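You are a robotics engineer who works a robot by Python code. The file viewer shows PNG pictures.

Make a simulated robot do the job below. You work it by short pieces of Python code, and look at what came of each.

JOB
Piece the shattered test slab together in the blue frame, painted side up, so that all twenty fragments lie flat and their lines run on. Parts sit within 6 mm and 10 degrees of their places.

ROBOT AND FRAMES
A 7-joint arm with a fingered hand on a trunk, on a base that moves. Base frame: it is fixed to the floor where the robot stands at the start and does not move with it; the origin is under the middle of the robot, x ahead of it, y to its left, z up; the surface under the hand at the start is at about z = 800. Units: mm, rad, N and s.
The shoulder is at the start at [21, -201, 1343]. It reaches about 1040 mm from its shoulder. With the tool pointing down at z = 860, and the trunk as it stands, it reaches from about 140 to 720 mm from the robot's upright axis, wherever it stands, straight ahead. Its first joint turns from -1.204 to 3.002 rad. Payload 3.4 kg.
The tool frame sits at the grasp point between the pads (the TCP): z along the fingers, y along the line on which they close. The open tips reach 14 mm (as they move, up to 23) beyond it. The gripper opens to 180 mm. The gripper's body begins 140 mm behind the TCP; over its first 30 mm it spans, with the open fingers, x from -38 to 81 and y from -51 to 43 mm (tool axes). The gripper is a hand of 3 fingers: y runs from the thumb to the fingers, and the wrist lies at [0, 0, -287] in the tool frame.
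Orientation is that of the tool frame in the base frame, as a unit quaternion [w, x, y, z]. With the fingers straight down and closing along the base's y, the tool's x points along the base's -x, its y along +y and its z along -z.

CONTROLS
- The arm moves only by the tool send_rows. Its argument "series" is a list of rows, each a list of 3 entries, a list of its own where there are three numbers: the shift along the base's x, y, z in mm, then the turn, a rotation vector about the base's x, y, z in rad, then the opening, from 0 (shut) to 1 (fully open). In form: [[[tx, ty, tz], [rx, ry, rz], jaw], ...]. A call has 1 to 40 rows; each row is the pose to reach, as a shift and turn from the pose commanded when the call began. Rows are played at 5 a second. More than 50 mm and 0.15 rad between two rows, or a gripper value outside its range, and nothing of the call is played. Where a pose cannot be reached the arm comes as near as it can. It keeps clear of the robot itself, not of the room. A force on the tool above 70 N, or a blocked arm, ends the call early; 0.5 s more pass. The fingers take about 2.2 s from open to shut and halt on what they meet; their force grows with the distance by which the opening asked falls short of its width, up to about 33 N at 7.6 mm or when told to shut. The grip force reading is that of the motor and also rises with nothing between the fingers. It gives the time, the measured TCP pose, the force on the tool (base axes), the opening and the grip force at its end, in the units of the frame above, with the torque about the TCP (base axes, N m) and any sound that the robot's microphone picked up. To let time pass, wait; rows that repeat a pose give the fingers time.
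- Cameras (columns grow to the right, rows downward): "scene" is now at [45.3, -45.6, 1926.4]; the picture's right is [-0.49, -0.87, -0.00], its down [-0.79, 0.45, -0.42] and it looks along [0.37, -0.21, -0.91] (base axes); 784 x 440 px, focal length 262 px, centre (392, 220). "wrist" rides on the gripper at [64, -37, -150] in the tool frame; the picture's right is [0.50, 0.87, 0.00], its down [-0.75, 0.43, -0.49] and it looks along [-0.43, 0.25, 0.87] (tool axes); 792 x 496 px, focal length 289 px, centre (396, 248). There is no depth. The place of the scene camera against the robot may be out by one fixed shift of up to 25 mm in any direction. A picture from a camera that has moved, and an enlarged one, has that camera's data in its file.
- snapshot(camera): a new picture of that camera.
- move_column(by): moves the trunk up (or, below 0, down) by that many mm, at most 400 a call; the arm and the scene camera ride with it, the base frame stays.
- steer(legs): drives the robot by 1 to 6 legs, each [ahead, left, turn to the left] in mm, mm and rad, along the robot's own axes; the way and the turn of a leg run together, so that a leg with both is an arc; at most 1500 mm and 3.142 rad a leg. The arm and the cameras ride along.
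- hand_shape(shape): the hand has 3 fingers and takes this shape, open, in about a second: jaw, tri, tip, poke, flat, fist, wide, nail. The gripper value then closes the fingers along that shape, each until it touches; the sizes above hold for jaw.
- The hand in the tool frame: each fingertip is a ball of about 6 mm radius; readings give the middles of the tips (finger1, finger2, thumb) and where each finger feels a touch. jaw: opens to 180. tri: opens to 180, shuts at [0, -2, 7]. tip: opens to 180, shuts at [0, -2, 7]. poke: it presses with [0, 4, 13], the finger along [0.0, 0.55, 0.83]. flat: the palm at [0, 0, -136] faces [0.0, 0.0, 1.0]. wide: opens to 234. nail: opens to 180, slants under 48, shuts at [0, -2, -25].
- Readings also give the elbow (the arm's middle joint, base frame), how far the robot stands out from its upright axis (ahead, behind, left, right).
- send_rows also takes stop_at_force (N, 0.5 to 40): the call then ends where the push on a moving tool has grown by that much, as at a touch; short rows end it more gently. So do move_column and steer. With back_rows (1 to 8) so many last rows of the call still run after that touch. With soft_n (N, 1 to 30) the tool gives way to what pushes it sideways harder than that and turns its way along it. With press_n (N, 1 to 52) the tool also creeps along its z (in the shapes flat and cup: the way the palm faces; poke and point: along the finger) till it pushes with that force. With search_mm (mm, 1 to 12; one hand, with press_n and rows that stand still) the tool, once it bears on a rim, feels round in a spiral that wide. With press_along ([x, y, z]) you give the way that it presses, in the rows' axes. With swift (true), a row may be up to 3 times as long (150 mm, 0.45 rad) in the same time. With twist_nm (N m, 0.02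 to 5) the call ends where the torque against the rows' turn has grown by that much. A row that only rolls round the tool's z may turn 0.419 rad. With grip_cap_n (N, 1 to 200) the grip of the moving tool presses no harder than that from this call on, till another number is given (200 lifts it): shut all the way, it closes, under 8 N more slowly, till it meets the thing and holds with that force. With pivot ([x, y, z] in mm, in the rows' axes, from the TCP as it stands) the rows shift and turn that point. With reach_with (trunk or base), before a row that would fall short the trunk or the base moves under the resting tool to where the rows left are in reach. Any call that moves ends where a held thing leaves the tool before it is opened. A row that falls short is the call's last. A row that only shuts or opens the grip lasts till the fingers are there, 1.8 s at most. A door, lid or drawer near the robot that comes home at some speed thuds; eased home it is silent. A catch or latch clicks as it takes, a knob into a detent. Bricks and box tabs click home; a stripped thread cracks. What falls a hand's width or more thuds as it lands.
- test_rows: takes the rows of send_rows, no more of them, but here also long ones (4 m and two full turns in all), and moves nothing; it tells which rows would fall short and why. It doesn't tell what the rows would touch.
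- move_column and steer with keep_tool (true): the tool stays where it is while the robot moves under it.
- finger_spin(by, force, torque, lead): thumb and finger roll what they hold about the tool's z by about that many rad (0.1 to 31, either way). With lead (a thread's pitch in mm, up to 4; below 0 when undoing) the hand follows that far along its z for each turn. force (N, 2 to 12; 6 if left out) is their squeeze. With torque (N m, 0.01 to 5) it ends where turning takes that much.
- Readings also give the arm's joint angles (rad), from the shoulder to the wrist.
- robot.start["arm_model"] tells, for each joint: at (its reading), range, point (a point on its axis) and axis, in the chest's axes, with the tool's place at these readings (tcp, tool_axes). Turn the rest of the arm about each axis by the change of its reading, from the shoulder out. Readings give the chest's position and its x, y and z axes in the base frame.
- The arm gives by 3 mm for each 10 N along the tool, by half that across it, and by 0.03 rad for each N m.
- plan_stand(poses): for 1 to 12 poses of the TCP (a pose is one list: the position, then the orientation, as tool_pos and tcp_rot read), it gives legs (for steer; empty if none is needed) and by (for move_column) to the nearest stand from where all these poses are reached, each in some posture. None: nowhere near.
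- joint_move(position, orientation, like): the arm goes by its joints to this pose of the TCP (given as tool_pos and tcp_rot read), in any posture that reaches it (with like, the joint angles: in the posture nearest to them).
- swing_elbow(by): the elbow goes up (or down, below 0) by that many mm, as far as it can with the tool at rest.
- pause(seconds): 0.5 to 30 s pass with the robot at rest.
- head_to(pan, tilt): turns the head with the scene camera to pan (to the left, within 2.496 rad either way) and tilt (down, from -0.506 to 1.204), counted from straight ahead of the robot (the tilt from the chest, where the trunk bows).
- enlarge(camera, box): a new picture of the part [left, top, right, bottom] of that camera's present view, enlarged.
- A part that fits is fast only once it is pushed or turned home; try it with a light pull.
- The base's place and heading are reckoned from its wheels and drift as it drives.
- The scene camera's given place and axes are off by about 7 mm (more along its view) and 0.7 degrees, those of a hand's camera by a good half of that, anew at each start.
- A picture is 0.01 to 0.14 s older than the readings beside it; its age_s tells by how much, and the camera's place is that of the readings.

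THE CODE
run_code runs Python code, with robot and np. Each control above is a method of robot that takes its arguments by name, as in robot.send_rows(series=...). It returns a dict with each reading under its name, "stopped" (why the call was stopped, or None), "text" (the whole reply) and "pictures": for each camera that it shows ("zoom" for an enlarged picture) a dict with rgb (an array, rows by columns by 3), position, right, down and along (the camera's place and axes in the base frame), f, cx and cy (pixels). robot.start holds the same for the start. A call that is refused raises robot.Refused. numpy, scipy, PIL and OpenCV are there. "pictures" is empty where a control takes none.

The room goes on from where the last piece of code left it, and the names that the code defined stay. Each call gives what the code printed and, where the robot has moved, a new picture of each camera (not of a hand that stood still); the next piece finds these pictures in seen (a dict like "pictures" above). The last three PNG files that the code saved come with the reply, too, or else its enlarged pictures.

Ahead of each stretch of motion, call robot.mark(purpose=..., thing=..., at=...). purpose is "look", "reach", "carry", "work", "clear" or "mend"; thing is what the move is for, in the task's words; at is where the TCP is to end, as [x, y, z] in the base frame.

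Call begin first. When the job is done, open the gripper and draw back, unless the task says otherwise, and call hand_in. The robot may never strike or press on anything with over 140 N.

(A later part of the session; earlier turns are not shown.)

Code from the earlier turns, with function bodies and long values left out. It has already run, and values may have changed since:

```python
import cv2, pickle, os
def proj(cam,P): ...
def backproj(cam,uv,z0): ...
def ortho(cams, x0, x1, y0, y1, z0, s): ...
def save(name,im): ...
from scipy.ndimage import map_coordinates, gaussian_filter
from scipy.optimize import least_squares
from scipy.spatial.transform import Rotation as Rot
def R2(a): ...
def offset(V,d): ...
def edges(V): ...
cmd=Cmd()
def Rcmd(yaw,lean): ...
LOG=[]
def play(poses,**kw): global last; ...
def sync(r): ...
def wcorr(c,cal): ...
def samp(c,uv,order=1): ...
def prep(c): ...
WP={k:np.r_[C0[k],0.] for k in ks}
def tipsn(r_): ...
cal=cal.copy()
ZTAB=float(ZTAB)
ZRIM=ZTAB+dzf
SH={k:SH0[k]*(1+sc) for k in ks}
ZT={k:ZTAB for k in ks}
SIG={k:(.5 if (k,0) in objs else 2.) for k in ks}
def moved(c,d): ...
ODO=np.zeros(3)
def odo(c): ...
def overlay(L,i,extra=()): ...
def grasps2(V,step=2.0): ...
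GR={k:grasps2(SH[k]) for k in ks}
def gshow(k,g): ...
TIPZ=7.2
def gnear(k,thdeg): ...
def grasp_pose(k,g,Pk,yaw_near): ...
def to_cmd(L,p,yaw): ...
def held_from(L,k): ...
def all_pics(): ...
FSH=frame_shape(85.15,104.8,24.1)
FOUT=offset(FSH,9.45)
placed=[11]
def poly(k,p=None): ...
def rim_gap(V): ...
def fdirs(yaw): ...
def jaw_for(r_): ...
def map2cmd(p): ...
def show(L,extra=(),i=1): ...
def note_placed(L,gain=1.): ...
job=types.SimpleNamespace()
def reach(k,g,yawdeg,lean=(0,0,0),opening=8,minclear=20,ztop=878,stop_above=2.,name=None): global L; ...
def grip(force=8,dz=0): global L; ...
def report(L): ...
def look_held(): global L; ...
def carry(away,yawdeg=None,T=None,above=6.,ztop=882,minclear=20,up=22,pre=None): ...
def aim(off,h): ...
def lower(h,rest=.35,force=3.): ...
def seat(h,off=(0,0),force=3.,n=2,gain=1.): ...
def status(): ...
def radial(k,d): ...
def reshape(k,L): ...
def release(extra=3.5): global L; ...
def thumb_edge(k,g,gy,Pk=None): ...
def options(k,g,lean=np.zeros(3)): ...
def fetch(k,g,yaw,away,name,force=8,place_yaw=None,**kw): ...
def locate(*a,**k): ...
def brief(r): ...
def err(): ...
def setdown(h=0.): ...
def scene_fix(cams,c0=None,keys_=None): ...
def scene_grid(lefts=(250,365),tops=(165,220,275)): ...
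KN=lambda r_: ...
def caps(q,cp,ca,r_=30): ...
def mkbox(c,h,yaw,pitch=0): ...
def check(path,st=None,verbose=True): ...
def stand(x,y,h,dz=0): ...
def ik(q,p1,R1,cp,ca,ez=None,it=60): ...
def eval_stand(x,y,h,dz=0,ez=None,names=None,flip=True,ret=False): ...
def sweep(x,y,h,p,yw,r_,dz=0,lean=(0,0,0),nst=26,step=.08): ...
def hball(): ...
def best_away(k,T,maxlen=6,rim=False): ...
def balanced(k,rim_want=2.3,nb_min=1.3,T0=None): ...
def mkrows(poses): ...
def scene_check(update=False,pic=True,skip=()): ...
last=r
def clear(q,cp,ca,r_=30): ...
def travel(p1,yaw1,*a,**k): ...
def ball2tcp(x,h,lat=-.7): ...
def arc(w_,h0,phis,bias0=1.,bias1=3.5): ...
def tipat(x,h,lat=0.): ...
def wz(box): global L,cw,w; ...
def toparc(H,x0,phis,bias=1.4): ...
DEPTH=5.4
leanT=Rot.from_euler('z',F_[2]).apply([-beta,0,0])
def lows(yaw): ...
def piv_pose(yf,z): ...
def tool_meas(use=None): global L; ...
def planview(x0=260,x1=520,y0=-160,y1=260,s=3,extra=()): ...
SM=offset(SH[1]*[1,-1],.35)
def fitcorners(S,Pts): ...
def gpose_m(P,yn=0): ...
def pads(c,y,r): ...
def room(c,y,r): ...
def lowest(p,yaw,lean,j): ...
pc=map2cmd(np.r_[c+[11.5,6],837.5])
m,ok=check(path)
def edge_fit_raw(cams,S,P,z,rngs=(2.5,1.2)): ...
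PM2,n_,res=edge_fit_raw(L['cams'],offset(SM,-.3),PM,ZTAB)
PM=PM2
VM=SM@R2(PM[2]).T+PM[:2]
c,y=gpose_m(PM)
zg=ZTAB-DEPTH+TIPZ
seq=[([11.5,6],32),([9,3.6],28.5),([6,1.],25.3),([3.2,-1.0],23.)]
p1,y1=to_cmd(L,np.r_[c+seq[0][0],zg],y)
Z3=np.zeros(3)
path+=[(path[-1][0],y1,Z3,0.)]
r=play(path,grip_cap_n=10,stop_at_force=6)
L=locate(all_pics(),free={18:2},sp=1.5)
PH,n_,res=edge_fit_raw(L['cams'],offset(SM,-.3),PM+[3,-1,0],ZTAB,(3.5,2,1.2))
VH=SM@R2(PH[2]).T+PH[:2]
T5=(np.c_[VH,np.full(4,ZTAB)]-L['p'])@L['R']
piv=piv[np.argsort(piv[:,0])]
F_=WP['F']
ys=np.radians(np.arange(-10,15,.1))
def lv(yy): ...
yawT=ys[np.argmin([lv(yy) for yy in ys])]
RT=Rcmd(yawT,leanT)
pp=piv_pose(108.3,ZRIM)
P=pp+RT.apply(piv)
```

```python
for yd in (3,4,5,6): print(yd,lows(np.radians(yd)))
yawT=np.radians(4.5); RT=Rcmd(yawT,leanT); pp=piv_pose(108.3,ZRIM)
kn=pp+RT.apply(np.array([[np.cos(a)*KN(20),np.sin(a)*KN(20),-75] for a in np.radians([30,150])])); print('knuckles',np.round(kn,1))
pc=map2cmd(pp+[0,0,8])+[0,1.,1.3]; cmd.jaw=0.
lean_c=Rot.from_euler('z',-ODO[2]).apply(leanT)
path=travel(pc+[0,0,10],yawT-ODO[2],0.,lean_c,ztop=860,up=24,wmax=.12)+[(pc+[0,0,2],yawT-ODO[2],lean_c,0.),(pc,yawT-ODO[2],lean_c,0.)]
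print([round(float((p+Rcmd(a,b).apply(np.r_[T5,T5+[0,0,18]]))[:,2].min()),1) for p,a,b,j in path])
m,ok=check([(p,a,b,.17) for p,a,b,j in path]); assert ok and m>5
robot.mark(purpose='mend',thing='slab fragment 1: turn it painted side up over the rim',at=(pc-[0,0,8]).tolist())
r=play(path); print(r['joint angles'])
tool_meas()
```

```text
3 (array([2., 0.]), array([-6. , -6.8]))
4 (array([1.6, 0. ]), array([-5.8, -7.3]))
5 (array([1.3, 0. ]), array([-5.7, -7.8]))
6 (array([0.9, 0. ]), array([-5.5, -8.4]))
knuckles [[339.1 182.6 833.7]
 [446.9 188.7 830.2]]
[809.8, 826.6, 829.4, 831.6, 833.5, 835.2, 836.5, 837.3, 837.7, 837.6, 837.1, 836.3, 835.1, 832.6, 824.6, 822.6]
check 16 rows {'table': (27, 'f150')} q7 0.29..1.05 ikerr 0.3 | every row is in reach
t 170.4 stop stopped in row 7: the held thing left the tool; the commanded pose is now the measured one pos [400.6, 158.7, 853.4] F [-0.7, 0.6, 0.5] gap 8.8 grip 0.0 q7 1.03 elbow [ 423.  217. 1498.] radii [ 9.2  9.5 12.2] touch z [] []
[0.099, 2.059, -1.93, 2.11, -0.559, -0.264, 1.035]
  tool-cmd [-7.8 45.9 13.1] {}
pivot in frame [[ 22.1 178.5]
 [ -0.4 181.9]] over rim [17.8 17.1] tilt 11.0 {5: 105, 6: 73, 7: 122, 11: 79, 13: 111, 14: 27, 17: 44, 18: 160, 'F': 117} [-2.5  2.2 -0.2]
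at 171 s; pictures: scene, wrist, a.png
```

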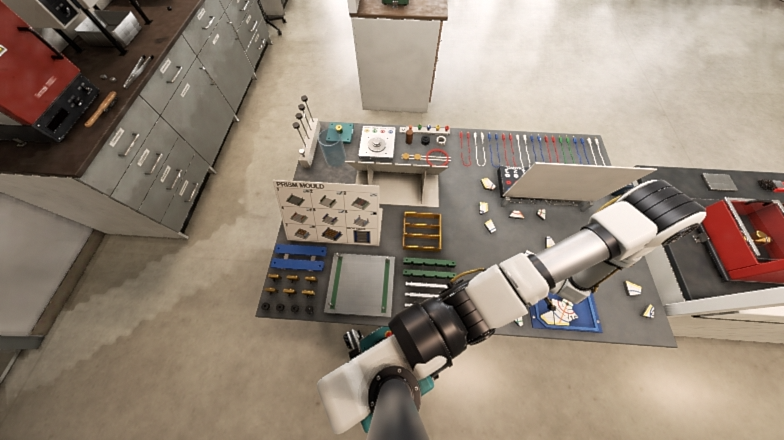

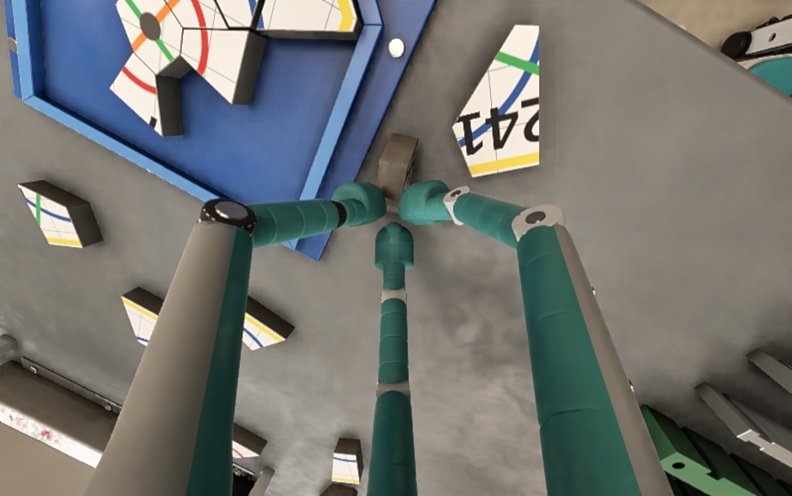

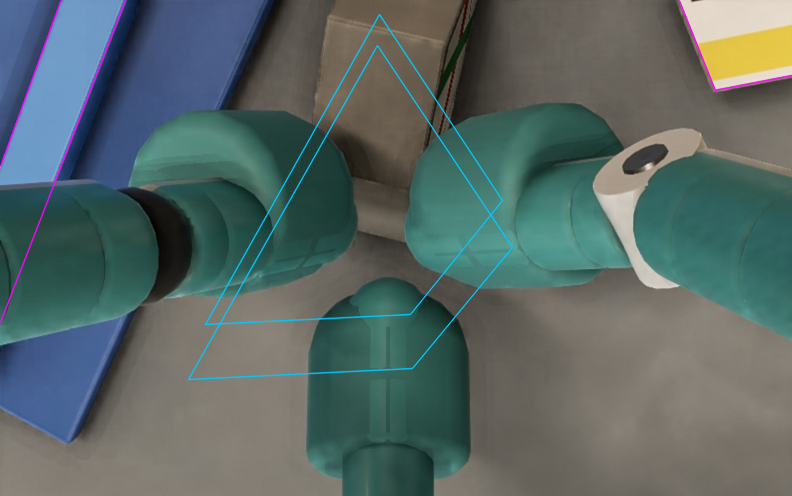

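```python
sync(r); cmd.jaw=0.; print(r['text'])
L=locate(all_pics(),free={18:2},sp=1.5)
w=robot.enlarge(camera='wrist',box=[330,120,470,208+20])['pictures']['zoom']; cw=moved(odo(wcorr(prep(w),cal)),L['d']); print(w['rgb'].shape)
im=w['rgb'].copy(); save('a.png',cv2.convertScaleAbs(im,alpha=1.5))
s=robot.enlarge(camera='scene',box=[495,285,560,340])['pictures']['zoom']; save('b.png',s['rgb'])
```

```text
clock: 170.4
tool_pos: [400.6, 158.7, 853.4]
tcp_rot: [0.005, -0.002, 0.995, -0.097]
force: [-0.7, 0.6, 0.5]
moment: [0.03, -0.08, 0.01]
finger_gap: 8.8
grip_force: 0.0
shape: jaw
fingertips: [[7.8, 4.9, 8.4], [-8.5, 4.2, 7.2], [0.2, -12.2, 7.5]]
joint angles: [0.099, 2.059, -1.93, 2.11, -0.559, -0.264, 1.035]
elbow: [422.6, 217.2, 1498.0]
joints allow a turn about the tool's z of: [3.84, -5.236]
trunk travel left (down, up): [-449.0, 93.0]
robot x, y, heading: [97.0, 667.3, 0.629]
stands out: [273.0, 293.0, 262.0, 643.0]
chest position: [102.4, 658.0, 1344.0]
chest axes: [[0.8073, 0.5902, -0.0027], [-0.5902, 0.8073, 0.0063], [0.0059, -0.0034, 1.0]]
head pan, tilt: [-0.517, 1.127]
stops so far: 1
stopped in row 7: the held thing left the tool; the commanded pose is now the measured one
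  tool-cmd [-7.1 -2.9  0.2] {18: ([-6.5, -0.5, -0.0], 165, 0.13)}
(496, 792, 3)
at 171 s; pictures: a.png, b.png
```

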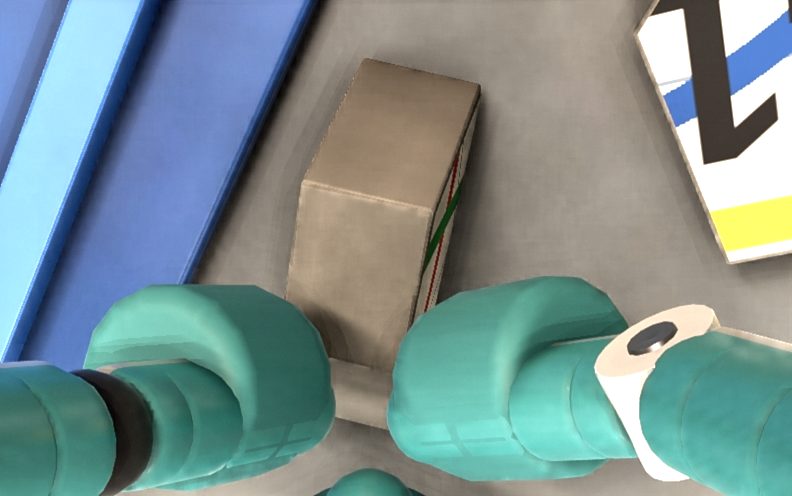

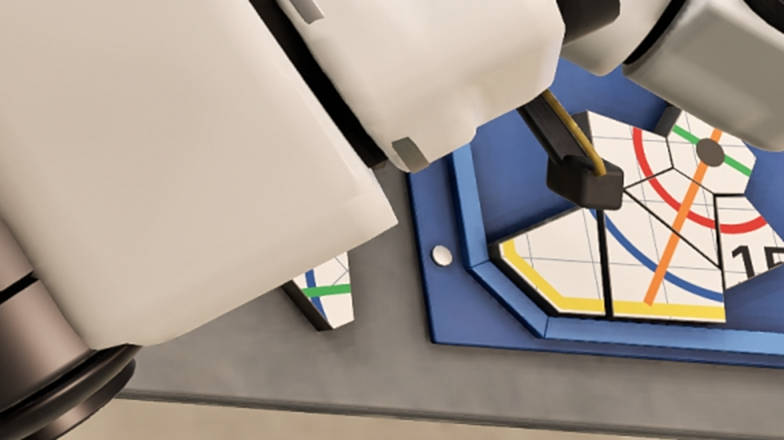

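```python
pics=all_pics()
L=locate(pics,free={18:5},sp=3,first=(8,4,2,1.2)); print({j:(f[1]['n'],f[1]['rms'],f[1]['cond']) for j,f in L['fits'].items()},L['d'])
im=ortho(L['cams'],270,490,-60,240,ZTAB,3.5)
f=lambda V:np.int32(np.c_[(240-V[:,1])*3.5,(490-V[:,0])*3.5])
cv2.polylines(im,[f(poly(18))],True,(255,0,255),1); save('b.png',im)
L2=dict(L); L2['P']={j:WP[j] for j in list(placed)+[18,'F']}; L2['Z']=ZT
im=overlay(L2,0); save('a.png',cv2.resize(im[:300,:600],None,fx=2,fy=2))
```

```text
tool-cmd [ 0.2 -2.3  0.1] {18: ([0.8, -0.2, 0.0], 160, 0.11)}
{3: (73, 0.11, 3.4), 5: (126, 0.2, 5.2), 6: (73, 0.16, 3.4), 7: (122, 0.1, 5.7), 8: (101, 0.1, 5.5), 9: (91, 0.08, 4.2), 10: (138, 0.23, 6.8), 11: (83, 0.1, 2.9), 13: (111, 0.09, 5.1), 14: (34, 0.15, 0.6), 17: (46, 0.13, 2.2), 18: (160, 0.11, 7.5), 'F': (171, 0.25, 5.3)} [ 4.87508418e+00  3.34785304e+00 -2.97670800e-01 -6.48326732e-03
 -1.13062905e-03 -2.46460642e-03]
at 171 s; pictures: b.png, a.png
```

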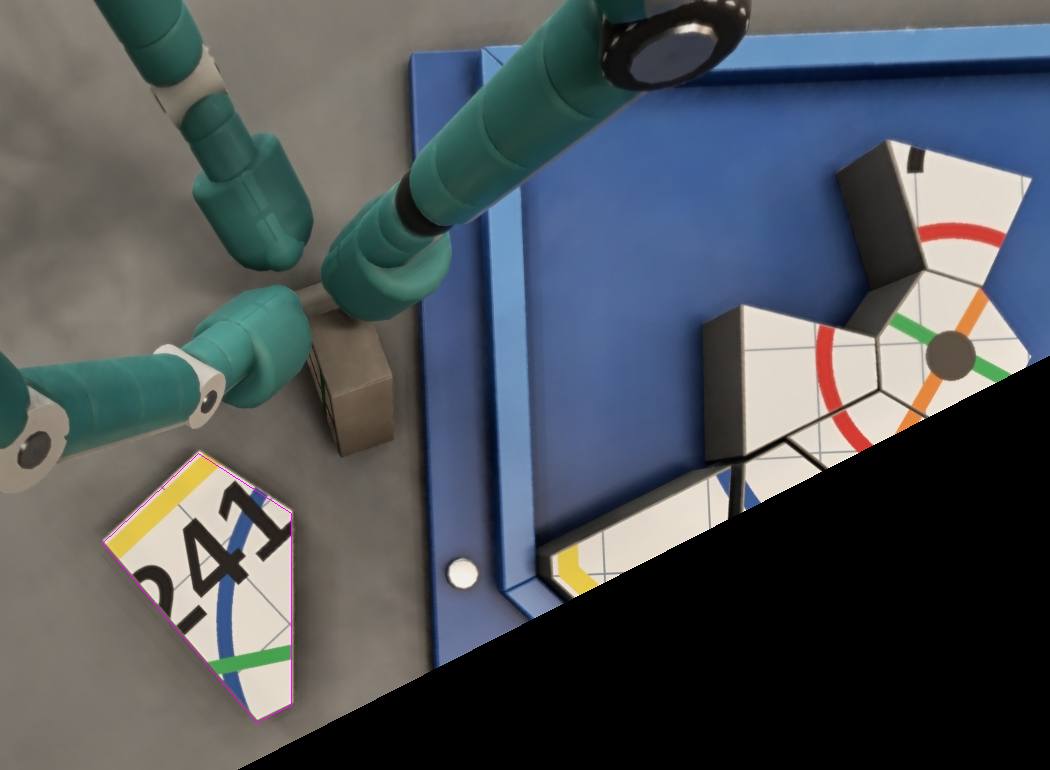

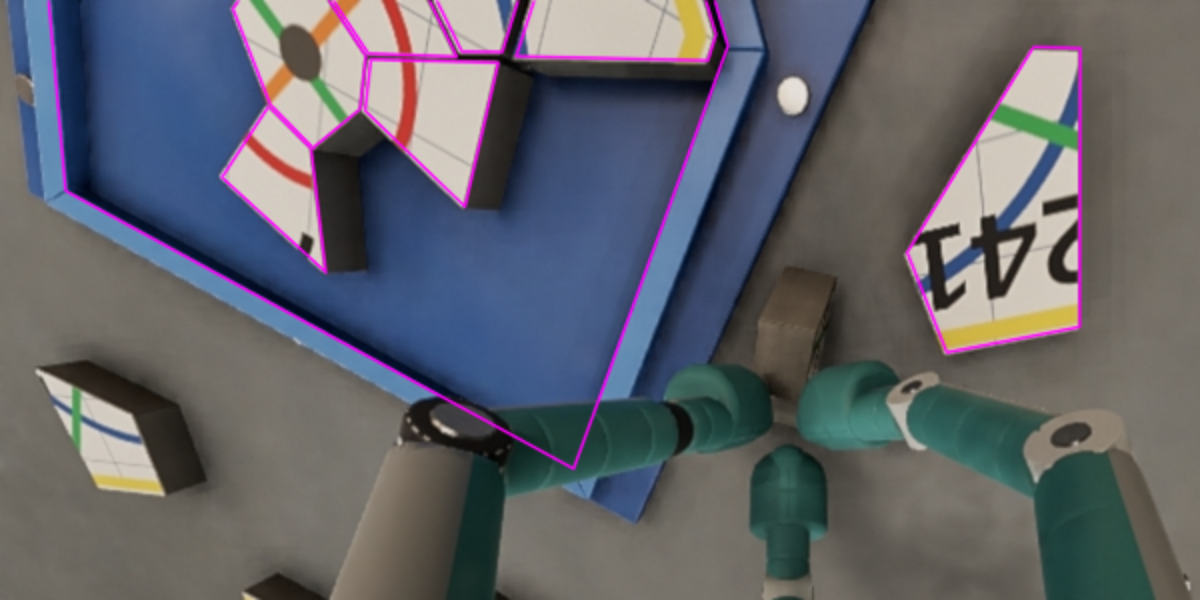

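```python
def odo_update(L,gain=.8):
    p=np.array(last['tool_pos']); o=np.array([385,-25]); m_=R2(ODO[2])@(p[:2]-o)+o+ODO[:2]; ODO[:2]+=gain*(L['p'][:2]-m_); return np.round(ODO,3)
ODO=np.array(ODO,float); print(odo_update(L))
L=locate(pics,free={18:2},sp=1.5); print(L['d'])
cw=moved(odo(wcorr(prep(w),cal)),L['d']); print(cw['position'])
for uv,z in (((365,59),802),((481,85),802),((303,182),829.3),((431,210),829.3),((335,358),829.3),((395,372),829.3),((335,415),802),((390,430),802)):
    X=np.array(backproj(cw,np.array(uv,float),z)).ravel(); print(uv,np.round(X,1),np.round((X[:2]-F_[:2])@R2(F_[2]),1))
for uv in ((315,0),(185,283)): X=np.array(backproj(cw,np.array(uv,float),807)).ravel(); print('plate',np.round((X[:2]-F_[:2])@R2(F_[2]),1))
```

```text
[-1.718 -2.563 -0.007]
  tool-cmd [ 0.3 -2.3  0.1] {18: ([0.8, -0.2, 0.0], 160, 0.11)}
[ 2.12605008e+00  1.65754604e+00 -2.86594482e-01 -6.42127711e-03
 -1.13860154e-03 -2.43801815e-03]
[ 340.61840646  153.87692363 1005.79979833]
(365, 59) [366.7 125.1 802. ] [-16.8 143.5]
(481, 85) [361.1 141.5 802. ] [-21.6 160.1]
(303, 182) [380.4 129.2 829.3] [ -2.9 147. ]
(431, 210) [374.6 145.5 829.3] [ -7.9 163.6]
(335, 358) [398.6 144.3 829.3] [ 16.  161.3]
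(395, 372) [395.8 152.4 829.3] [ 13.5 169.5]
(335, 415) [415.7 147.5 802. ] [ 33.2 163.7]
(390, 430) [413.  156.3 802. ] [ 30.9 172.7]
plate [-20.9 134.4]
plate [ 24.6 133.9]
at 171 s; pictures: none, as the robot has not moved
```

```python
for l in LOG:
    if l.get('grip_force',0)>2:
        t=np.array(l['fingertips']); print(l['clock'],'z %.0f'%l['tool_pos'][2],'gap',l['finger_gap'],'F',l['grip_force'],'r',np.round(np.linalg.norm(t[:,:2],axis=1),1),'ang',np.round(np.degrees(np.arctan2(t[:,1],t[:,0]))).astype(int),'z',t[:,2],'touch',[None if x is None else np.round(x,1).tolist() for x in l.get('touch',[])])
```

```text
1.7 z 985 gap 81.8 F 2.6 r [46.2 46.6 47. ] ang [ 30 150 -90] z [7.  7.7 8. ] touch []
11.6 z 823 gap 35.4 F 7.3 r [23.1 24.5 23.6] ang [ 30 147 -90] z [7.1 7.9 6.6] touch [[15.6, 9.0, 6.8], [-18.0, 10.8, 7.1], [-0.9, -19.4, 7.1]]
15.3 z 856 gap 36.6 F 9.4 r [22.8 25.4 21.9] ang [ 30 150 -90] z [7.2 7.1 6.2] touch [[15.3, 9.0, 7.1], [-18.7, 11.3, 7.2], [-1.0, -19.0, 5.5]]
16.5 z 835 gap 35.5 F 10.5 r [22.8 25.4 22.5] ang [ 30 150 -90] z [7.2 7.1 7.4] touch [[14.8, 9.3, 6.5], [-19.6, 9.6, 7.2], [-1.2, -19.2, 6.5]]
17.6 z 829 gap 34.9 F 10.0 r [22.8 25.4 22.5] ang [ 30 150 -90] z [7.2 7.1 7.4] touch [[15.3, 9.6, 6.6], [-18.3, 11.4, 7.3], [-1.1, -18.9, 7.5]]
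24.6 z 822 gap 22.5 F 6.8 r [19.6 21.  14.9] ang [ 31 151 -88] z [7.4 6.8 6.7] touch [[12.9, 8.9, 7.0], [-14.1, 7.9, 7.6], [-1.2, -9.5, 6.4]]
28.4 z 849 gap 23.4 F 5.9 r [19.6 21.  14.9] ang [ 31 147 -88] z [7.4 6.8 6.7] touch [[13.0, 9.2, 7.4], [-14.8, 9.3, 6.6], [-1.1, -10.3, 6.7]]
30.2 z 831 gap 22.5 F 4.7 r [19.6 20.4 15.2] ang [ 31 148 -88] z [7.4 7.7 7.2] touch [[13.3, 9.0, 7.7], [-14.4, 9.0, 6.5], [-1.5, -11.1, 6.7]]
31.1 z 829 gap 22.5 F 5.4 r [19.6 20.4 15.2] ang [ 31 148 -88] z [7.4 7.7 7.2] touch [[12.7, 8.7, 6.6], [-13.9, 8.8, 6.8], [-0.7, -10.9, 6.5]]
36.9 z 822 gap 25.3 F 6.3 r [19.3 20.9 16.6] ang [ 29 147 -89] z [7.6 6.9 7.2] touch [[13.8, 7.9, 6.8], [-13.7, 8.7, 6.9], [0.5, -13.3, 6.8]]
39.8 z 848 gap 26.0 F 8.1 r [19.3 19.2 16.6] ang [ 29 150 -89] z [7.6 7.1 7.2] touch [[13.8, 7.9, 7.4], [-13.1, 8.1, 7.1], [1.1, -14.2, 6.7]]
41.5 z 830 gap 26.0 F 7.9 r [19.3 19.2 16.6] ang [ 29 150 -89] z [7.6 7.1 7.2] touch [[14.3, 7.6, 6.3], [-13.7, 8.5, 7.4], [1.2, -14.2, 7.3]]
42.2 z 827 gap 26.1 F 8.4 r [19.3 19.2 18.4] ang [ 29 150 -89] z [7.6 7.1 6.3] touch [[14.3, 6.2, 6.6], [-12.8, 8.1, 7.8], [0.5, -13.9, 7.0]]
48.0 z 822 gap 24.9 F 5.7 r [17.5 20.2 18.3] ang [ 32 149 -87] z [7.  6.7 6.8] touch [[11.9, 8.2, 7.0], [-14.0, 7.0, 6.8], [-1.0, -13.8, 7.0]]
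51.1 z 852 gap 25.0 F 5.2 r [18.5 20.2 18.3] ang [ 30 149 -87] z [6.7 6.7 6.8] touch [[11.5, 7.9, 7.0], [-14.2, 7.3, 7.1], [-1.1, -13.8, 7.2]]
53.0 z 831 gap 25.0 F 6.0 r [18.5 20.2 18.3] ang [ 30 149 -87] z [6.7 6.7 6.8] touch [[10.9, 8.4, 6.6], [-14.4, 6.2, 7.0], [-1.1, -14.0, 6.8]]
53.7 z 828 gap 25.4 F 5.7 r [18.3 20.2 18.3] ang [ 30 149 -87] z [6.8 6.7 6.8] touch [[12.2, 7.2, 6.7], [-14.1, 7.0, 6.9], [-1.7, -14.5, 7.4]]
63.9 z 822 gap 25.9 F 5.2 r [21.2 20.  17. ] ang [ 31 146 -90] z [7.  7.  7.2] touch [[14.2, 8.9, 6.2], [-14.4, 9.6, 7.3], [0.3, -13.6, 6.8]]
68.5 z 853 gap 25.0 F 5.5 r [20.6 20.5 17.2] ang [ 31 149 -91] z [6.6 6.6 6.8] touch [[13.8, 8.4, 7.2], [-14.3, 7.6, 6.9], [0.5, -12.8, 7.1]]
70.0 z 842 gap 25.0 F 6.2 r [20.6 20.5 17.2] ang [ 31 149 -91] z [6.6 6.6 6.8] touch [[14.4, 8.0, 7.4], [-14.2, 7.9, 7.4], [0.3, -13.2, 7.0]]
70.7 z 840 gap 25.0 F 5.4 r [20.6 20.5 16.9] ang [ 31 149 -90] z [6.6 6.6 7.7] touch [[14.1, 8.4, 7.5], [-13.9, 8.7, 7.0], [0.0, -13.0, 7.0]]
78.2 z 823 gap 35.8 F 7.9 r [22.2 24.5 23.5] ang [ 29 150 -90] z [6.9 7.  6.4] touch [[16.2, 9.8, 6.8], [-18.0, 9.5, 7.5], [0.1, -19.1, 7.3]]
84.2 z 851 gap 35.8 F 8.4 r [22.2 24.5 23.5] ang [ 29 150 -90] z [6.9 7.  6.4] touch [[16.1, 10.4, 7.0], [-17.7, 10.5, 7.3], [-0.2, -18.6, 7.3]]
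85.9 z 834 gap 35.8 F 8.0 r [22.2 24.5 23.5] ang [ 29 150 -90] z [6.9 7.  6.4] touch [[16.8, 10.1, 7.0], [-18.2, 10.7, 6.9], [0.5, -19.2, 6.9]]
86.8 z 829 gap 35.8 F 7.7 r [22.2 24.5 23.5] ang [ 29 150 -90] z [6.9 7.  6.4] touch [[15.4, 10.1, 6.9], [-18.1, 10.0, 7.3], [-0.1, -19.0, 7.1]]
93.0 z 822 gap 43.1 F 7.7 r [26.9 26.6 27.1] ang [ 29 150 -92] z [6.8 7.1 6.9] touch [[19.6, 10.8, 6.7], [-20.1, 10.7, 6.8], [-0.5, -22.5, 7.1]]
99.4 z 852 gap 42.9 F 8.4 r [26.3 25.9 28.2] ang [ 27 152 -90] z [7.6 6.8 7.6] touch [[20.1, 10.8, 6.6], [-19.9, 9.6, 6.9], [0.0, -23.3, 6.7]]
100.8 z 842 gap 42.9 F 8.0 r [26.3 25.9 28.2] ang [ 27 152 -90] z [7.6 6.8 7.6] touch [[19.8, 9.7, 6.9], [-20.4, 10.4, 7.1], [-0.1, -23.8, 6.7]]
101.4 z 840 gap 42.9 F 8.5 r [26.3 25.9 28.2] ang [ 27 152 -90] z [7.6 6.8 7.6] touch [[20.4, 10.0, 7.1], [-19.9, 9.5, 7.6], [1.0, -23.2, 6.8]]
127.1 z 822 gap 27.8 F 5.8 r [19.7 20.4 19.1] ang [ 30 150 -90] z [6.8 6.9 6.4] touch [[13.2, 7.7, 7.5], [-14.7, 8.2, 7.5], [-0.2, -14.8, 6.2]]
154.1 z 822 gap 29.7 F 7.2 r [19.  20.5 18.6] ang [ 32 150 -91] z [6.3 7.3 6.3] touch [[13.1, 8.1, 6.7], [-14.9, 7.8, 7.6], [0.6, -15.9, 7.0]]
158.7 z 844 gap 29.5 F 9.8 r [19.  20.5 19.9] ang [ 32 150 -91] z [6.3 7.3 6.7] touch [[12.9, 8.1, 6.6], [-14.5, 8.7, 6.6], [0.2, -15.8, 6.3]]
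161.0 z 834 gap 29.6 F 7.5 r [17.8 21.1 19.6] ang [ 29 148 -92] z [7.4 6.6 6. ] touch [[12.9, 8.3, 7.2], [-14.8, 8.4, 6.5], [-0.2, -16.2, 5.7]]
168.8 z 820 gap 33.5 F 10.2 r [19.2 18.3 21. ] ang [ 31 147 -91] z [5.9 5.7 5.7] touch [[12.7, 7.9, 6.2], [-11.8, 8.1, 6.2], [0.4, -17.3, 5.3]]
at 171 s; pictures: none, as the robot has not moved
```

```python
RB=36.
def thumb_at(xf,yf,h,yaw):
    b=F_[:2]+R2(F_[2])@[xf,yf]; return np.r_[b-RB*fdirs(yaw)[2],802+h-1.4+TIPZ]
for yd in (190,-170):
    yw=np.radians(yd); pc=map2cmd(thumb_at(-1,181,24,yw))
    path=travel(pc+[0,0,22],yw,jaw_for(RB),Z3,ztop=862,wmax=.148)+[(pc+[0,0,h_],yw,Z3,jaw_for(RB)) for h_ in (12,3,0)]
    print(yd,[round(lowest(*x)) for x in path]); m,ok=check(path)
```

```text
190 [839, 840, 841, 841, 842, 842, 843, 843, 844, 844, 845, 845, 846, 846, 846, 846, 846, 846, 845, 844, 844, 843, 843, 842, 841, 840, 839, 829, 820, 817]
check 30 rows {'table': (54, 'm150')} q7 -1.95..1.02 ikerr 0.3 | every row is in reach
-170 [839, 840, 841, 841, 842, 843, 843, 844, 844, 845, 845, 846, 846, 846, 846, 846, 845, 844, 844, 843, 842, 841, 840, 839, 829, 820, 817]
check 27 rows {'table': (54, 'm30')} q7 1.04..2.47 ikerr 0.3 | every row is in reach
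at 171 s; pictures: scene, wrist
```

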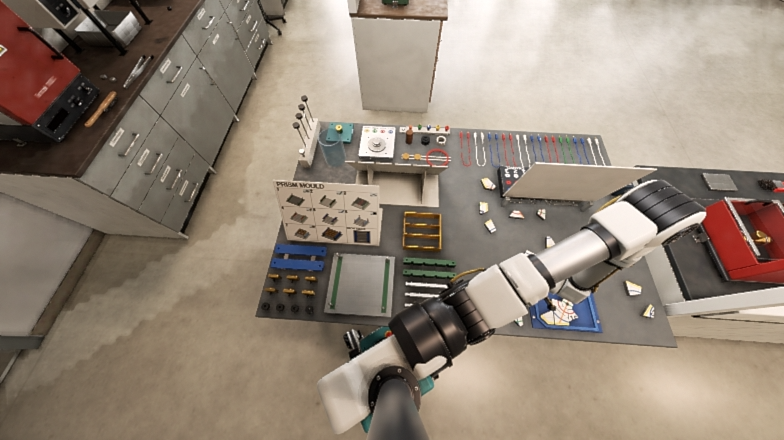

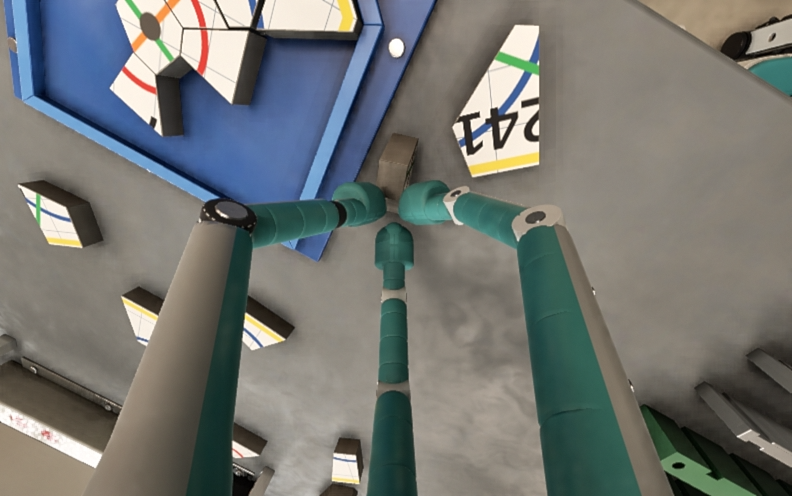

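```python
yw=np.radians(190); pc=map2cmd(thumb_at(-1,181,24,yw))
path=travel(pc+[0,0,22],yw,jaw_for(RB),Z3,ztop=862,wmax=.148)+[(pc+[0,0,h_],yw,Z3,jaw_for(RB)) for h_ in (12,3,0)]
robot.mark(purpose='mend',thing='slab fragment 1: tip it over, painted side up',at=pc.tolist())
r=play(path)
def loc2(**k):
    k.setdefault('sp',2.5); k.setdefault('first',(7,3.5,1.8,1.2)); return locate(all_pics(),**k)
L=loc2(free={18:2}); print(list(L['P']),L['d'])
b=L['p']+L['R']@np.array(r['fingertips'][2]); print('thumb',np.round((b[:2]-F_[:2])@R2(F_[2]),1),b[2]-802+1.4)
w=robot.enlarge(camera='wrist',box=[280,130,480,255])['pictures']['zoom']; cw=moved(odo(wcorr(prep(w),cal)),L['d']); im=w['rgb'].copy()
for X in ([366.7,125.1,802],[361.1,141.5,802],[380.4,129.2,829.3],[374.6,145.5,829.3],[417.9,142.6,802],[412.3,159,802]):
    uv=proj(cw,np.array(X,float))[0]; cv2.circle(im,(int(uv[0]),int(uv[1])),3,(255,0,255),1)
save('a.png',im)
```

```text
t 177.0 stop None pos [385.8, 130.1, 830.3] F [0.0, -0.3, 0.0] gap 60.7 grip 0.1 q7 -1.96 elbow [ 206.  143. 1430.] radii [36.4 36.4 36.7] touch z [] []
  tool-cmd [-3.3 -2.3 -0.5] {18: ([0.1, -0.4, 0.3], 91, 0.08)}
[6, 7, 11, 14, 17, 18, 19, 'F'] [-9.32850113e-01  4.83494116e-02 -4.02871884e-01 -1.20019202e-04
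 -2.35104676e-03  1.05950635e-04]
thumb [ -3.6 182.1] 22.82003110556891
at 177 s; pictures: scene, wrist, a.png
```

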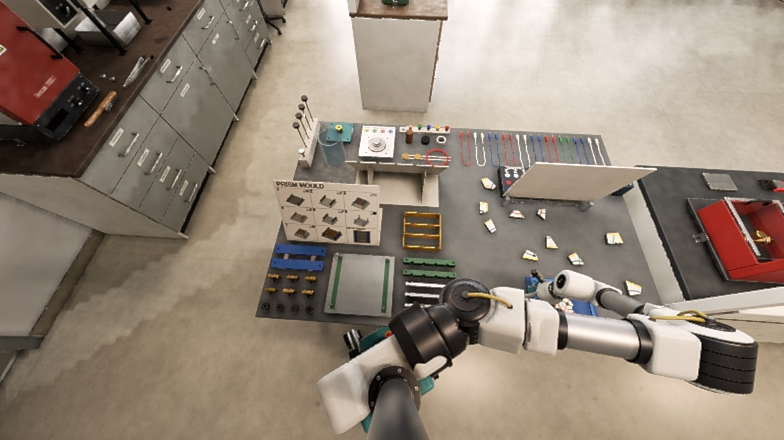

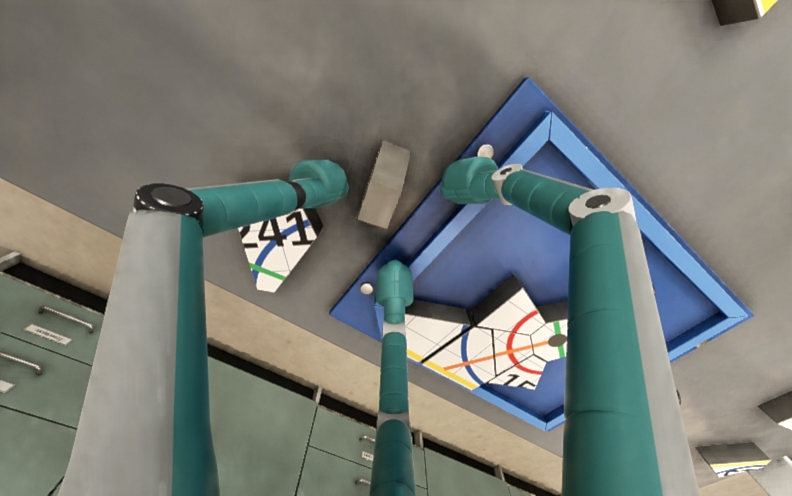

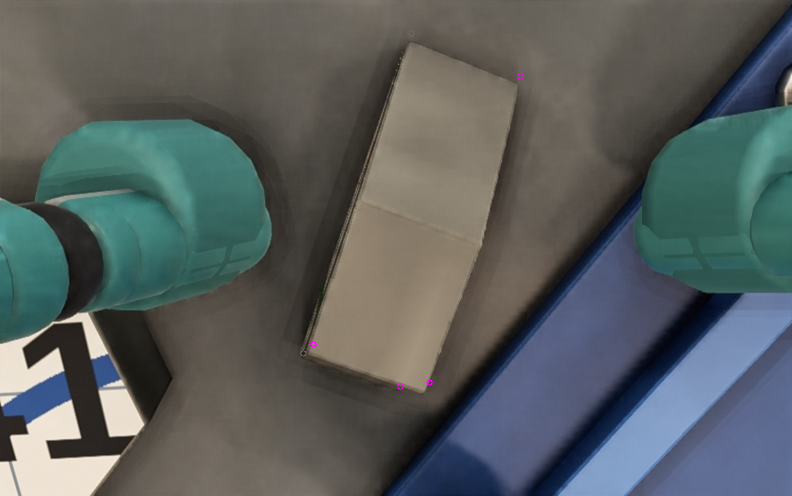

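```python
pts=[(1,173.5,24.5),(4,163.3,24.5),(7,157.5,24.5),(8.5,153,27),(9.5,148,30),(10,141,32.5),(10,135,32)]
path=[(to_cmd(L,thumb_at(*p_,L['yaw']),L['yaw'])[0],cmd.yaw,Z3,cmd.jaw) for p_ in pts]
r=play(path,stop_at_force=3)
if r['stopped']: print(r['text']); sync(r)
L=loc2(free={18:2})
b=L['p']+L['R']@np.array(r['fingertips'][2]); print('thumb',np.round((b[:2]-F_[:2])@R2(F_[2]),1),b[2]-802+1.4)
w=robot.enlarge(camera='wrist',box=[260,110,460,235])['pictures']['zoom']; cw=moved(odo(wcorr(prep(w),cal)),L['d']); save('a.png',w['rgb'])
```

```text
t 179.6 stop None pos [401.2, 86.2, 841.2] F [-0.3, 0.3, 0.5] gap 60.7 grip 0.2 q7 -2.14 elbow [ 191.  140. 1420.] radii [36.4 36.4 36.7] touch z [] []
  tool-cmd [-4.2 -2.1 -0.1] {18: ([-0.1, -0.7, -0.0], 96, 0.11)}
thumb [  9.4 136. ] 33.28136845998417
at 180 s; pictures: scene, wrist, a.png
```

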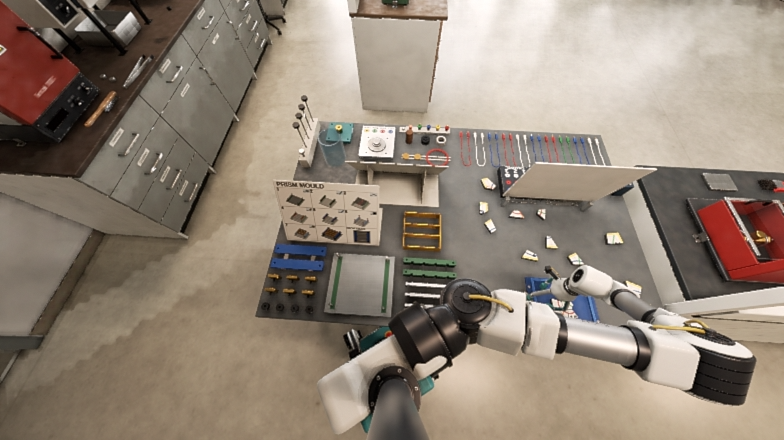

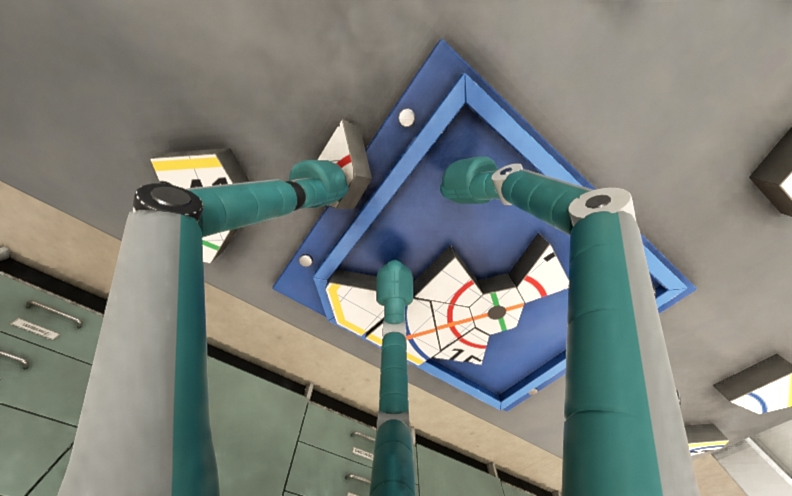

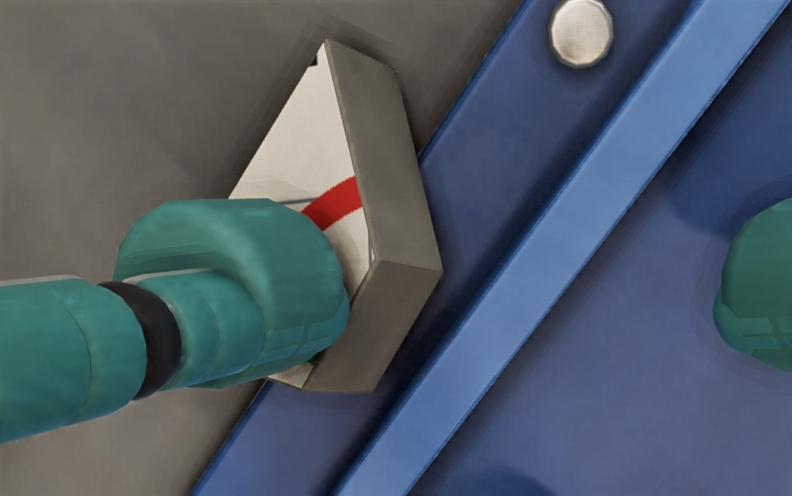

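```python
SB=offset(SH[1],.35)
def body_pts(x):
    R=Rot.from_rotvec(np.r_[x[3:5],0])*Rot.from_euler('z',x[5]); return x[:3]+R.apply(np.c_[SH[1],np.zeros(4)]),x[:3]+R.apply(np.c_[SB,np.full(4,-17.8)]),R
obs=[(0,3,(326,39)),(0,0,(373,260)),(0,1,(302,390)),(1,3,(397,69)),(1,0,(442,270)),(1,1,(374,392))]
def f(x):
    T,B,R=body_pts(x); return np.r_[np.concatenate([(proj(cw,(T,B)[s][i])[0]-uv)/3 for s,i,uv in obs]),(B[[2,3],2]-802)*2]
s=least_squares(f,[395,128,822,-.25,0,-1.9],x_scale=[1,1,1,.02,.02,.02]); X1=s.x; T,B,R1=body_pts(X1)
tof=lambda P:np.round(np.c_[(P[:,:2]-F_[:2])@R2(F_[2]),P[:,2]],1)
print(np.round(s.fun,1),X1,np.degrees(np.linalg.norm(X1[3:5]))); print(tof(T),tof(B))
for g in sorted([g for g in grasps2(SH[1],1.) if min(g['es'])>=0],key=lambda g:-g['mg'])[:10]: gshow(1,g)
print(tof(np.c_[poly(18),np.zeros(5)]))
```

```text
[-0.6  0.1  0.7 -0.6 -0.3 -0.1 -0.1 -0.5  0.7  0.7 -0.6  0.6 -0.3  0.1] [ 3.93549851e+02  1.26505644e+02  8.23460435e+02 -5.93558376e-01
 -2.96346659e-02 -1.87753270e+00] 34.05075011342313
[[ 20.8 131.9 831.5]
 [ -1.5 130.1 832.6]
 [-15.3 153.4 816.8]
 [ 37.8 153.5 817. ]] [[ 21.  121.7 816.9]
 [ -1.7 119.8 818.1]
 [-15.8 143.8 801.8]
 [ 38.5 143.8 802. ]]
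1 (0, 2, 1) th 45 r 23.2 mg [ 4.7 16.   4.5] dev [ 19. -35. -31.] c [ 1.9 -4.8] score 43
1 (3, 2, 1) th 81 r 21.4 mg [ 4.6 24.2  4.4] dev [4. 1. 5.] c [3.7 0.5] score 9
1 (3, 2, 1) th 80 r 21.4 mg [ 4.1 24.7  4.9] dev [ 3. -0.  4.] c [3.7 0.5] score 7
1 (0, 2, 1) th 46 r 23.1 mg [ 3.9 16.1  5.3] dev [ 20. -34. -30.] c [ 2.  -4.4] score 42
1 (3, 2, 1) th 82 r 21.5 mg [ 5.  23.7  3.9] dev [5. 2. 6.] c [3.8 0.5] score 10
1 (0, 2, 1) th 44 r 23.3 mg [ 5.4 15.9  3.7] dev [ 18. -36. -32.] c [ 1.8 -5.2] score 45
1 (3, 2, 1) th 79 r 21.4 mg [ 3.6 25.2  5.4] dev [ 2. -1.  3.] c [3.7 0.5] score 6
1 (3, 2, 1) th 83 r 21.5 mg [ 5.5 23.2  3.4] dev [6. 3. 7.] c [3.8 0.5] score 12
1 (3, 2, 0) th 115 r 24.0 mg [ 4.1 13.8  3.3] dev [ 38.  35. -31.] c [-1.1  5.5] score 48
1 (3, 2, 1) th 78 r 21.4 mg [ 3.2 25.6  5.9] dev [ 1. -2.  2.] c [3.7 0.5] score 6
[[-20.4 201.8   0. ]
 [-38.9 176.1   0. ]
 [-93.7 178.4   0. ]
 [-98.1 188.6   0. ]
 [-44.9 230.4   0. ]]
at 180 s; pictures: none, as the robot has not moved
```

```python
yg=np.radians(183.5)
seq=[(13,106,36,836.5,188.5),(12,120,33,831,186),(11,133,30,826,183.5),(11,140,28,822.5,183.5),(11,147,27,819,183.5),(11,156,27,817,183.5),(11,165,27,816.3,183.5)]
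path=[]
for xf,yf,r_,z,yd in seq:
    p_,y_=to_cmd(L,np.r_[F_[:2]+R2(F_[2])@[xf,yf],z-1.4+TIPZ],np.radians(yd)); path.append((p_,y_,Z3,jaw_for(r_)))
robot.mark(purpose='mend',thing='slab fragment 1: draw it off the base plate',at=path[-1][0].tolist())
r=play(path,stop_at_force=4)
if r['stopped']: print(r['text']); sync(r)
WP[1]=np.r_[F_[:2]+R2(F_[2])@[10.5,157],X1[5]]; ZT[1]=ZTAB; SIG[1]=.6
L=loc2(free={1:8,18:2},full3d=[1]); print(L['TL'],L['Z'][1],L['d']); show(L)
if 1 in L['P']: print(tof(np.c_[poly(1,L['P'][1]),np.zeros(4)]))
```

```text
t 183.1 stop None pos [396.1, 150.2, 822.2] F [-0.1, -0.6, -0.2] gap 41.6 grip 0.0 q7 -1.76 elbow [ 234.  140. 1436.] radii [28.  28.6 28.4] touch z [] []
  tool-cmd [-3.  -2.4  0.8] {1: ([1.9, -1.1, 1.2], 109, 0.15), 18: ([-0.5, -0.1, 0.3], 160, 0.16)}
{1: array([-1.05922072,  0.09932899])} 819.9610132241538 [-2.64756674e+00 -2.56841224e-01  9.52188359e-01  3.14526141e-03
 -5.12935633e-03  1.00637609e-03]
[[ 23.3 141.8   0. ]
 [  1.  139.2   0. ]
 [-13.3 167.1   0. ]
 [ 39.7 168.1   0. ]]
at 183 s; pictures: scene, wrist, a.png
```

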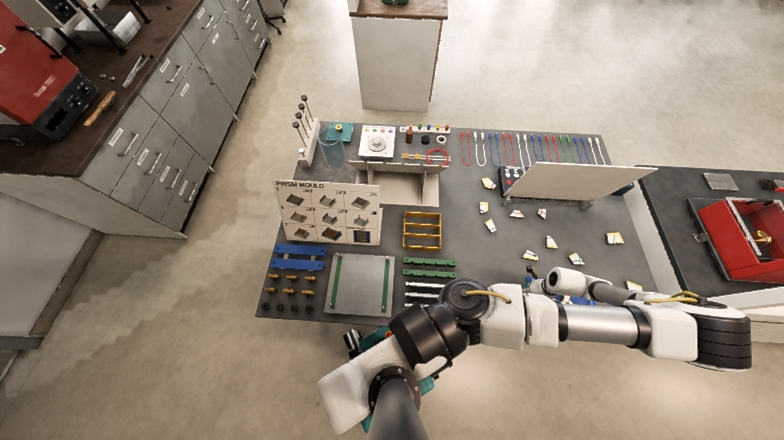

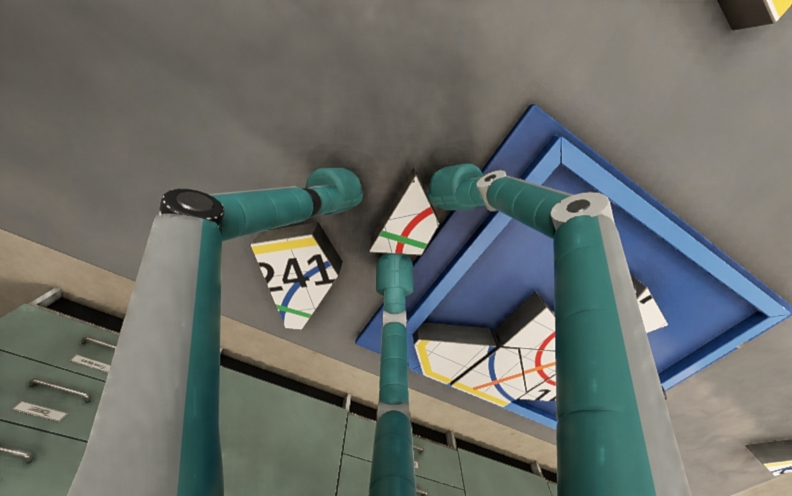

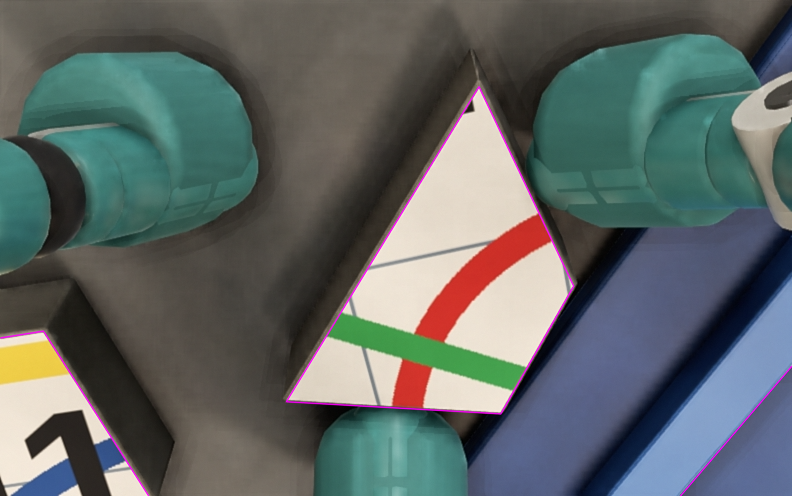

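```python
odo_update(L); WP[1]=L['P'][1].copy(); GR[1]=grasps2(SH[1],1.); g=[x for x in GR[1] if abs(np.degrees(x['th'])-80.5)<.6][0]; g=gnear(1,81); gshow(1,g)
job.k=1; job.g=g; job.lean=np.zeros(3); job.name='slab fragment 1'
gp,gy=grasp_pose(1,g,WP[1],L['yaw']); print(thumb_edge(1,g,gy),np.degrees(gy-L['yaw']))
gp[:2]-=1.8*fdirs(gy)[2]; pc,yc=to_cmd(L,gp,gy); p0=cmd.p.copy()
robot.mark(purpose='reach',thing=job.name,at=pc.tolist())
r=play([(p0+.55*(pc-p0),yc,Z3,jaw_for(28)),(pc,yc,Z3,jaw_for(27)),(pc,yc,Z3,0.)],grip_cap_n=6)
L=loc2(free={1:4}); show(L); job.held=held_from(L,1); print('held',np.round(job.held[1],2),'depth %.1f'%(TIPZ-job.held[1][2]))
def margins(k=None):
    k=k or job.k; V=(np.c_[poly(k,L['P'][k]),np.full(len(SH[k]),L['Z'][k])]-L['p'])@L['R']; out=[]
    for t in last['touch']:
        if t is None: out.append(None); continue
        e=min(enumerate(edges(V[:,:2])),key=lambda x:abs((np.array(t[:2])-x[1][0])@x[1][3])+max(0,-(np.array(t[:2])-x[1][0])@x[1][2],(np.array(t[:2])-x[1][1])@x[1][2]))
        a,b,tt,n,l=e[1]; s_=(np.array(t[:2])-a)@tt; out.append((e[0],round(float(min(s_,l-s_)),1),round(float((np.array(t[:2])-a)@n),1)))
    print('contacts (edge, margin, off face)',out); return out
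margins(); print(r['fingertips'],r['touch'])
```

```text
1 (3, 2, 1) th 81 r 21.4 mg [ 4.6 24.2  4.4] dev [4. 1. 5.] c [3.7 0.5] score 9
[3, 1, 2] 0.8835402756444751
t 185.3 stop None pos [396.1, 136.3, 821.0] F [0.0, -0.1, 0.1] gap 28.9 grip 5.8 q7 -1.85 elbow [ 225.  141. 1424.] radii [19.9 20.3 19. ] touch z [6.2, 7.9, 7.1] []
  tool-cmd [-3.5 -2.5 -0.7] {1: ([-0.2, -2.7, 0.5], 103, 0.12)}
held [ 0.93 -2.93  0.3 ] depth 6.9
contacts (edge, margin, off face) [(3, 3.5, 0.0), (1, 4.9, 1.1), (2, 24.6, -0.3)]
[[17.3, 9.9, 6.8], [-17.7, 10.0, 6.9], [-0.1, -19.0, 7.2]] [[13.5, 8.4, 6.2], [-13.9, 9.5, 7.9], [0.1, -14.4, 7.1]]
at 185 s; pictures: scene, wrist, a.png
```

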